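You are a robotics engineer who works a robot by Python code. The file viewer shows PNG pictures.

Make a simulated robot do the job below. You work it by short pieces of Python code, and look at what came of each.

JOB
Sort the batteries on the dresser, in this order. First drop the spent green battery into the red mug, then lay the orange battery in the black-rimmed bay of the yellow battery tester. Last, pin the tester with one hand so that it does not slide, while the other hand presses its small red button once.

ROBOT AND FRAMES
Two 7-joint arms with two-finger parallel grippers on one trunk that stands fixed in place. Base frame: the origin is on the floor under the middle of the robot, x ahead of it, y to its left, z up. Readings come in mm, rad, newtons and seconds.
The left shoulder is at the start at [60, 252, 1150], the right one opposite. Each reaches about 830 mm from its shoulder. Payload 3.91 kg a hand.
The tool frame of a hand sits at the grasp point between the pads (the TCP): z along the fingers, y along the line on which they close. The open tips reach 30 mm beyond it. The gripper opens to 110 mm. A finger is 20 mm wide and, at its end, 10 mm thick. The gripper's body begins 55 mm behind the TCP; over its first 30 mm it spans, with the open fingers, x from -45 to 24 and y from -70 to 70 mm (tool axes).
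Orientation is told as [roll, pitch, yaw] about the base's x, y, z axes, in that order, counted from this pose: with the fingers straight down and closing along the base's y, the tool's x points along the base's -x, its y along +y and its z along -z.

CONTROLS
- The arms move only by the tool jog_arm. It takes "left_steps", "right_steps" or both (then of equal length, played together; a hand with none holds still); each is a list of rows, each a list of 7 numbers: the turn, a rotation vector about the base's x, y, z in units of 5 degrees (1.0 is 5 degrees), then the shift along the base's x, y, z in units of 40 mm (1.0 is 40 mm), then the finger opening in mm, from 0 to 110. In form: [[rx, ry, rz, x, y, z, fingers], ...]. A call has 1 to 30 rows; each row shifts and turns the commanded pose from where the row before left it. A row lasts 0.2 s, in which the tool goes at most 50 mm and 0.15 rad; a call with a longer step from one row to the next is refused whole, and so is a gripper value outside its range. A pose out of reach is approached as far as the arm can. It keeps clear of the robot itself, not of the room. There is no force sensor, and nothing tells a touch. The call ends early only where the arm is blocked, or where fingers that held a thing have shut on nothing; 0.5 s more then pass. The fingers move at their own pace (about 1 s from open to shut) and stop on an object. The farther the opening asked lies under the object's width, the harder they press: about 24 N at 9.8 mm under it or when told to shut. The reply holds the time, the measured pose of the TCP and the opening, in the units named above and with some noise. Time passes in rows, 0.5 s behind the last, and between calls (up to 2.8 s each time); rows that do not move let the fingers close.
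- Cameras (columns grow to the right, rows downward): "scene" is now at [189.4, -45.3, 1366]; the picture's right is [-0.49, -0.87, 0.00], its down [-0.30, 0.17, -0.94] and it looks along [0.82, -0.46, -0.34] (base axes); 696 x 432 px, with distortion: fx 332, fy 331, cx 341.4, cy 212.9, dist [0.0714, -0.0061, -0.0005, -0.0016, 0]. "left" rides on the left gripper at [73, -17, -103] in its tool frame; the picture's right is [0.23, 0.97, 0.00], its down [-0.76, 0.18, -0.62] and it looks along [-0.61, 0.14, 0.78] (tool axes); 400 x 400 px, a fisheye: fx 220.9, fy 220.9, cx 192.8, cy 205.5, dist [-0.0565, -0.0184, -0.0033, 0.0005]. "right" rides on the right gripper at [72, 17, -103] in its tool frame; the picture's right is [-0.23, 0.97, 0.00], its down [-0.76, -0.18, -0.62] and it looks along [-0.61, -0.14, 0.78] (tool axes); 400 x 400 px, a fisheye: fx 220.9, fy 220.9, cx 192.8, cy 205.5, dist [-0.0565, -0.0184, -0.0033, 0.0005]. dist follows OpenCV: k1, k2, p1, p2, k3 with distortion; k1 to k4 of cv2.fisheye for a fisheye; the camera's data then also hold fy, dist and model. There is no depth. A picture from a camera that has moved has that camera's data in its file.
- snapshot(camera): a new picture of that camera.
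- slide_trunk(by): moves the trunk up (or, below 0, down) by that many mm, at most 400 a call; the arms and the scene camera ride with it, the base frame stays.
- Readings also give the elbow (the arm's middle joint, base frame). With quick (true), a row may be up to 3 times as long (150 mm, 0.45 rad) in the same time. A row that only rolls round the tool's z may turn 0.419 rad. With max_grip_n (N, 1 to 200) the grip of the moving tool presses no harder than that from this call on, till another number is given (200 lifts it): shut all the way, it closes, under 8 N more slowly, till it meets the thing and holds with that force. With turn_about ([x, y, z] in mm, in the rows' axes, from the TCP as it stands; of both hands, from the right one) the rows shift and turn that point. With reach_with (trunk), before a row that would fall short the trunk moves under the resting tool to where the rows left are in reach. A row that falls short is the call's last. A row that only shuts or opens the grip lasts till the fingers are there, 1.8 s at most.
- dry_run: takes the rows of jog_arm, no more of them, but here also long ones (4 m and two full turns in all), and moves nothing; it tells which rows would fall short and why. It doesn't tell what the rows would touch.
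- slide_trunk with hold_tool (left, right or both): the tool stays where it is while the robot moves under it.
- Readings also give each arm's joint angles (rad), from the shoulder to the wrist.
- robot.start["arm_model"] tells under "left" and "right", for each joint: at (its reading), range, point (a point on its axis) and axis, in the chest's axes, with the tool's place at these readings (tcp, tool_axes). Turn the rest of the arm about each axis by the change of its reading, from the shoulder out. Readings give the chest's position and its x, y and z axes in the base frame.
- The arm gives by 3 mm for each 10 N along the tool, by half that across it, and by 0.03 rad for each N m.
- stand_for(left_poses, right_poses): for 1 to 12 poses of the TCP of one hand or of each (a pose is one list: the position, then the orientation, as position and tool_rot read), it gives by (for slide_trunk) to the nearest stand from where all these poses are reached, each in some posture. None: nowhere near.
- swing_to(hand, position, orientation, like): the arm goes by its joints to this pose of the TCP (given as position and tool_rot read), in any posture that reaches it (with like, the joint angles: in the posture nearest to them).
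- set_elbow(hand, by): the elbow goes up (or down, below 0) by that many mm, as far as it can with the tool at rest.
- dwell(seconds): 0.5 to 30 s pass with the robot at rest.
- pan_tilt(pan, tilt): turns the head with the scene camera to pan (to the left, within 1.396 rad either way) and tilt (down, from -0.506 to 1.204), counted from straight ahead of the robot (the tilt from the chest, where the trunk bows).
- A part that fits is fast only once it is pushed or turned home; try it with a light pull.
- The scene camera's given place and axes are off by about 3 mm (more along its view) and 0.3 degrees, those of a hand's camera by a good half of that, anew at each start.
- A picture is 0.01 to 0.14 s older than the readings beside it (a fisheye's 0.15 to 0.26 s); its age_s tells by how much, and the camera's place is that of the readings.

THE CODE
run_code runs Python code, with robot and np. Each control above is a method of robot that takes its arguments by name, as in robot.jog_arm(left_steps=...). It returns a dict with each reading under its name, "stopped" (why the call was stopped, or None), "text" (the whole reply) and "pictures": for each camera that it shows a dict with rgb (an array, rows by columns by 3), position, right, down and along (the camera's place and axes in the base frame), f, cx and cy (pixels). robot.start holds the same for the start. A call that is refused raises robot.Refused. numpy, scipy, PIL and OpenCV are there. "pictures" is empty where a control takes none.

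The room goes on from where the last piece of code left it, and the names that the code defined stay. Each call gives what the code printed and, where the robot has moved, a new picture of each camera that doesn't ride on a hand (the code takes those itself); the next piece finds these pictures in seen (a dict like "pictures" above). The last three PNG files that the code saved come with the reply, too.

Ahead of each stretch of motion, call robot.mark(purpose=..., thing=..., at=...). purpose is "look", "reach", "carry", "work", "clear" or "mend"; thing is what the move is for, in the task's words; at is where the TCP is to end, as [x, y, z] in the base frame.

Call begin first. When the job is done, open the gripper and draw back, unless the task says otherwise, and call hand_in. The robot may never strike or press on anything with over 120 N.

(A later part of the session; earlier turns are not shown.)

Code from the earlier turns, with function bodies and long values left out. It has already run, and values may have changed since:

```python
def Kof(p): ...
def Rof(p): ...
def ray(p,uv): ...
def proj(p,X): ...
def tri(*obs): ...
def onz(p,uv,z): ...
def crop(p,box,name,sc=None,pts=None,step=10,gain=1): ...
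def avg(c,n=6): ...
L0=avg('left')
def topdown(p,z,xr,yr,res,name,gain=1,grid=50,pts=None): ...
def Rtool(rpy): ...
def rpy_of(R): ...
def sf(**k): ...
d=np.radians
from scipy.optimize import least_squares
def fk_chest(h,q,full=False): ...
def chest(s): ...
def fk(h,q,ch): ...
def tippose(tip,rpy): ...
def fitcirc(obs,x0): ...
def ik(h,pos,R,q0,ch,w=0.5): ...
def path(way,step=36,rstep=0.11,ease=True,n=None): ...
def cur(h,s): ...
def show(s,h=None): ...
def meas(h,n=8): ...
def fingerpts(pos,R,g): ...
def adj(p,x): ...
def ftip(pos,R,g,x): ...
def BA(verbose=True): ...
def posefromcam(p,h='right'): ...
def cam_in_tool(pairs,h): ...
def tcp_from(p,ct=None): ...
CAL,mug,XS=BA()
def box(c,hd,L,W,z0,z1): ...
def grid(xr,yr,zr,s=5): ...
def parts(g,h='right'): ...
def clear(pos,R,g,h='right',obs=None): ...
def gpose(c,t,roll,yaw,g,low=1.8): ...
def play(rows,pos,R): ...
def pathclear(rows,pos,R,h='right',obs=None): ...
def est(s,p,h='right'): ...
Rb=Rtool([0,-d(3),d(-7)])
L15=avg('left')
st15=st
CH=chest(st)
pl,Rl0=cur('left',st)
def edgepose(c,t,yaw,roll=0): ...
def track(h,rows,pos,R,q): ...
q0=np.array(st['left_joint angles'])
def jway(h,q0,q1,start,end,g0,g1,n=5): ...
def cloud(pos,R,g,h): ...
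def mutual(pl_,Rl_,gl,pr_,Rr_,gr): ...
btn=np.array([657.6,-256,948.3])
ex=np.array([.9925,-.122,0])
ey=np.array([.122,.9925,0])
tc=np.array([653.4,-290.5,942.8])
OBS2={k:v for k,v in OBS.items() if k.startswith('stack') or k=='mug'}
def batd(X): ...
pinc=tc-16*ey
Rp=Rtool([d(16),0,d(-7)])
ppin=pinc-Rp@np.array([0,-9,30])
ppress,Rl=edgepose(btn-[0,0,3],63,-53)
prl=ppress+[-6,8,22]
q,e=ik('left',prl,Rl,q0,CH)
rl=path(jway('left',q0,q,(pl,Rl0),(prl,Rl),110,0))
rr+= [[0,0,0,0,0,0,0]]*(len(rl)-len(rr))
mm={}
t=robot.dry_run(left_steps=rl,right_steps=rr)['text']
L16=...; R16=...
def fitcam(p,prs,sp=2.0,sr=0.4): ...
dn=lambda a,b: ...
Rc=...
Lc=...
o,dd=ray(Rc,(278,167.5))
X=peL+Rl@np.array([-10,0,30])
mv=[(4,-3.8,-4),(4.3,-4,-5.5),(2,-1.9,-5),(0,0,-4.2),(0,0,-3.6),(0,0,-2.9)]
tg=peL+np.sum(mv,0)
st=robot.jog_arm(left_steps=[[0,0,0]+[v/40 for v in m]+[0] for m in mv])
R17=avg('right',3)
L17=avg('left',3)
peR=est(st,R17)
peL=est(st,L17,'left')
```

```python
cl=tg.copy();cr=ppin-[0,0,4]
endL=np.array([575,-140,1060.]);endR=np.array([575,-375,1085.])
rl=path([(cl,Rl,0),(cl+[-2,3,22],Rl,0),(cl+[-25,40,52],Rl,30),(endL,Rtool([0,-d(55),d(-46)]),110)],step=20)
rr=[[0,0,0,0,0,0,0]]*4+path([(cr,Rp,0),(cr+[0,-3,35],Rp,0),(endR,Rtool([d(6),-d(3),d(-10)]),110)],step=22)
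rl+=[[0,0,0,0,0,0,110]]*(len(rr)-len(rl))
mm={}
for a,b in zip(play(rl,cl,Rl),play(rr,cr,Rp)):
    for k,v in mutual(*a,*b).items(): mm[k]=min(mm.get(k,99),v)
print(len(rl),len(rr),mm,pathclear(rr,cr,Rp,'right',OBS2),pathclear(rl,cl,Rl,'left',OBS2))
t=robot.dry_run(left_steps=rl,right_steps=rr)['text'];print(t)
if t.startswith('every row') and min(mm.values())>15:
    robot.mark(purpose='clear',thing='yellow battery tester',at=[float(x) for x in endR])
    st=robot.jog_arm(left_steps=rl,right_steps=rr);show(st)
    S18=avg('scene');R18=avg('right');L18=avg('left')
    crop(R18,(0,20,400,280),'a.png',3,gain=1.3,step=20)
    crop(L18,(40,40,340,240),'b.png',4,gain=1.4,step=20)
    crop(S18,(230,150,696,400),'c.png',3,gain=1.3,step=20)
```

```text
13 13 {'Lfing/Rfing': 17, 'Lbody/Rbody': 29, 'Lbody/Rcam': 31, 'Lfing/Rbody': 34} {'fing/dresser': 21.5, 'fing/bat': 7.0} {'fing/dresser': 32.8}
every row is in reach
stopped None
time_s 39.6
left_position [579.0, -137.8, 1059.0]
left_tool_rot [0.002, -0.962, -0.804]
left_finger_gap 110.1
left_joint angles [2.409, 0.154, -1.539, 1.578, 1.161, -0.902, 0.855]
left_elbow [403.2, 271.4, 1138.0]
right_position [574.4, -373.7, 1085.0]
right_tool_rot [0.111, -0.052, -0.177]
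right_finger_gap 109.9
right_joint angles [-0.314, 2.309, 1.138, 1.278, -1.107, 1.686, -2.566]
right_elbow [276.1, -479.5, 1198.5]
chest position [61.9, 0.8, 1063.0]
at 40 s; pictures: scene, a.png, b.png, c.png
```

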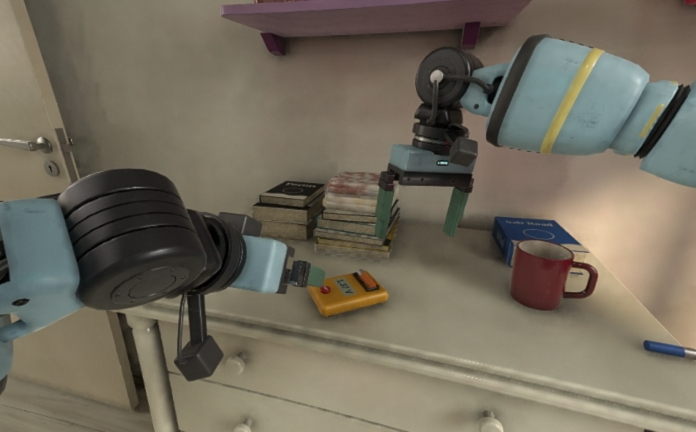

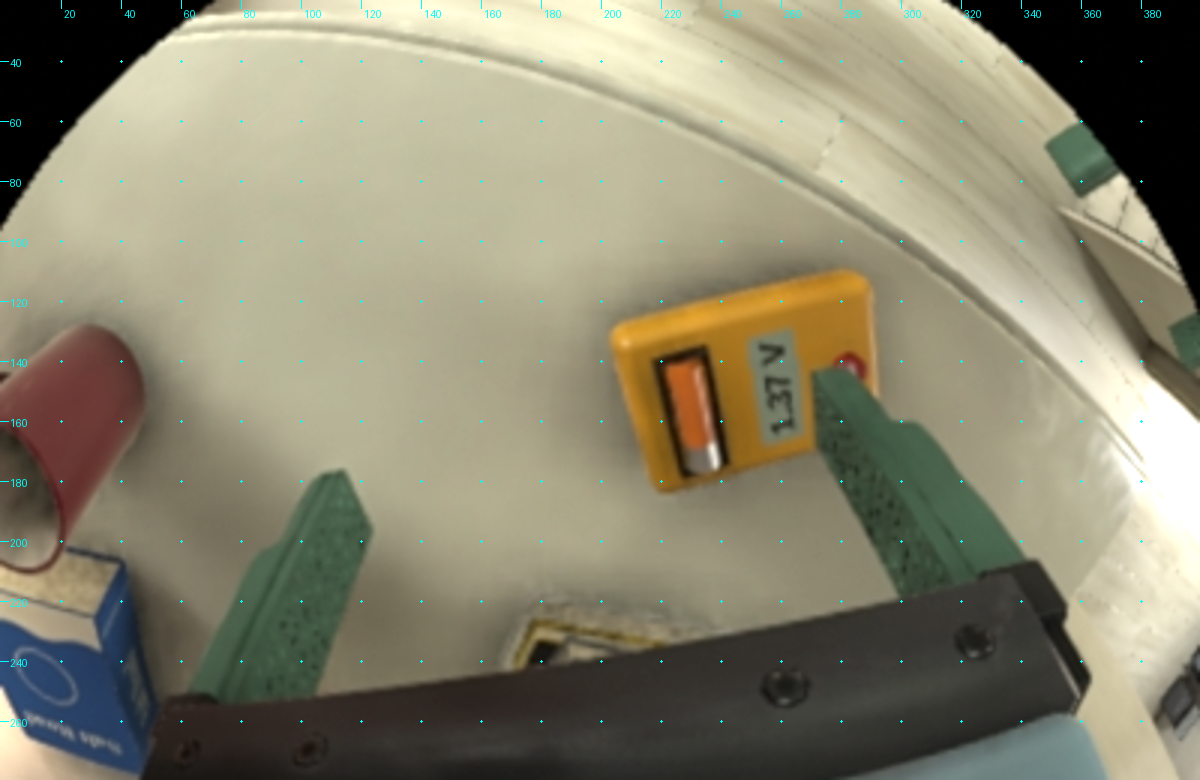

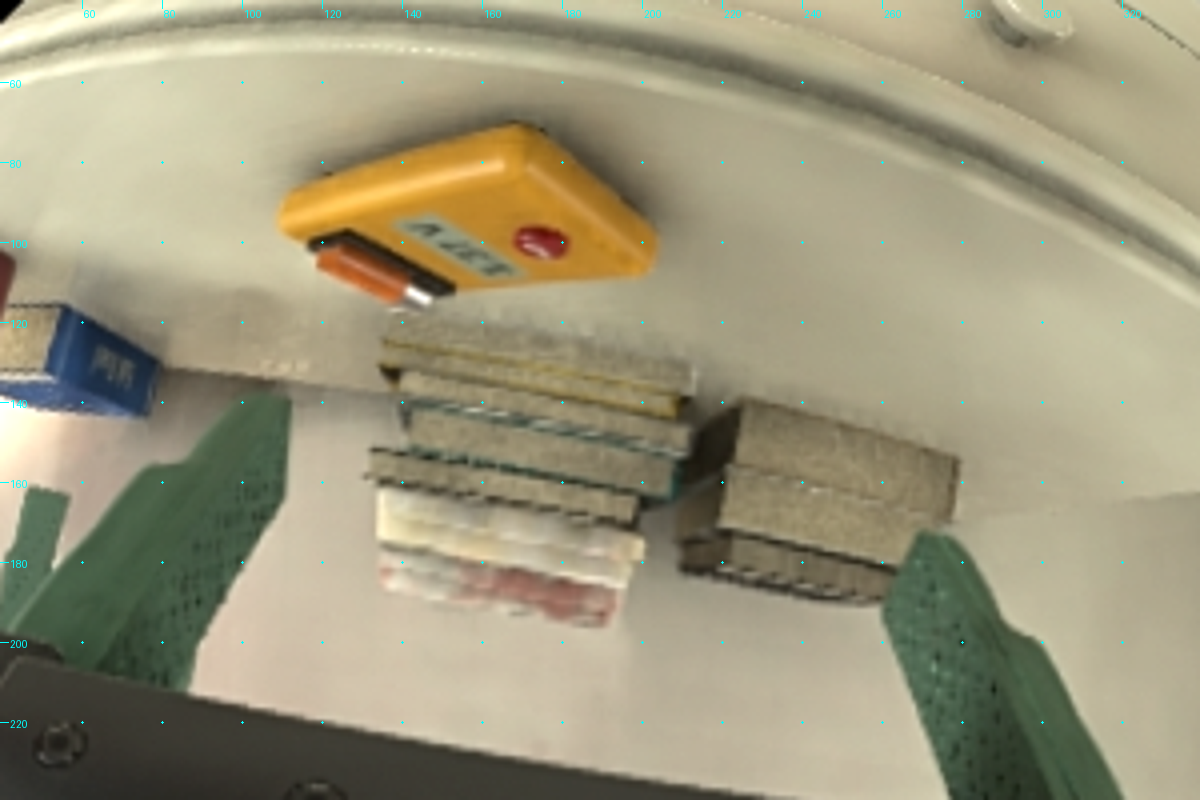

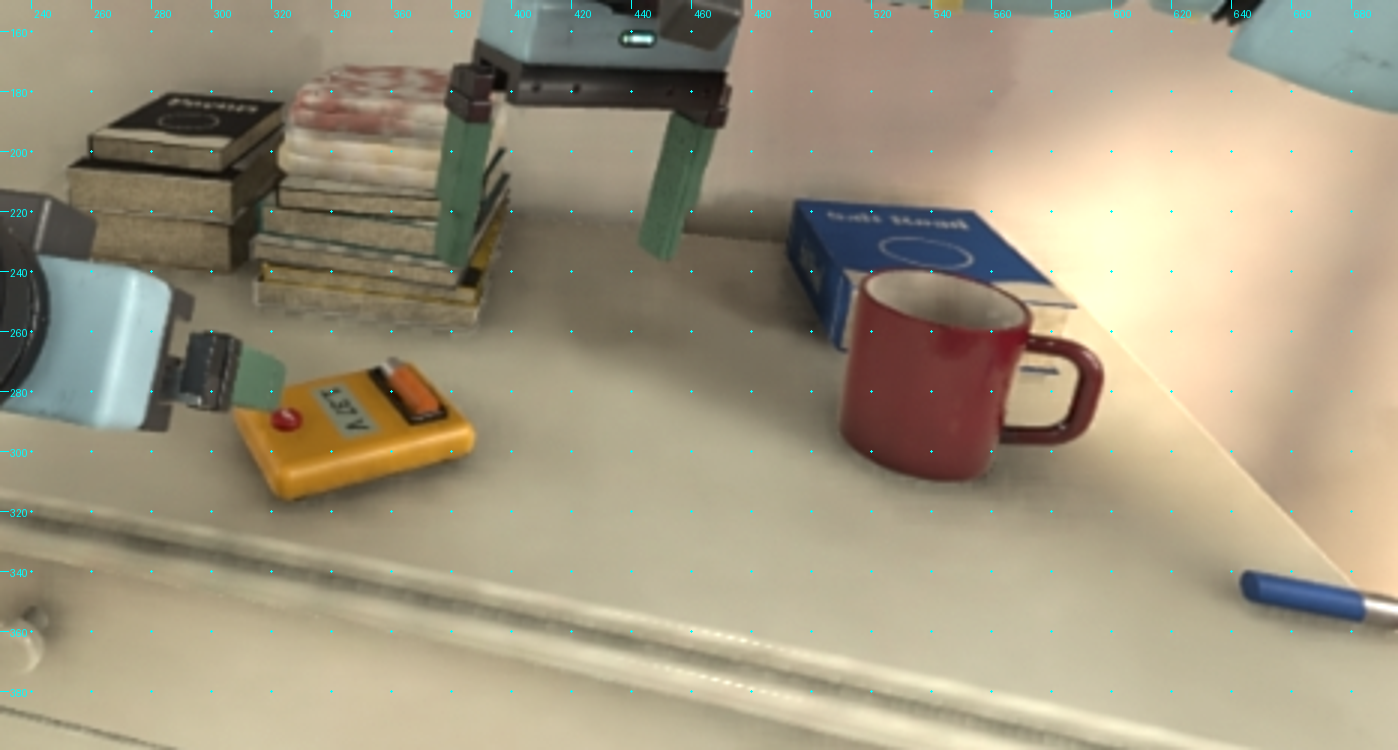

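Request:
hand_in()

```text
Handed in.
```

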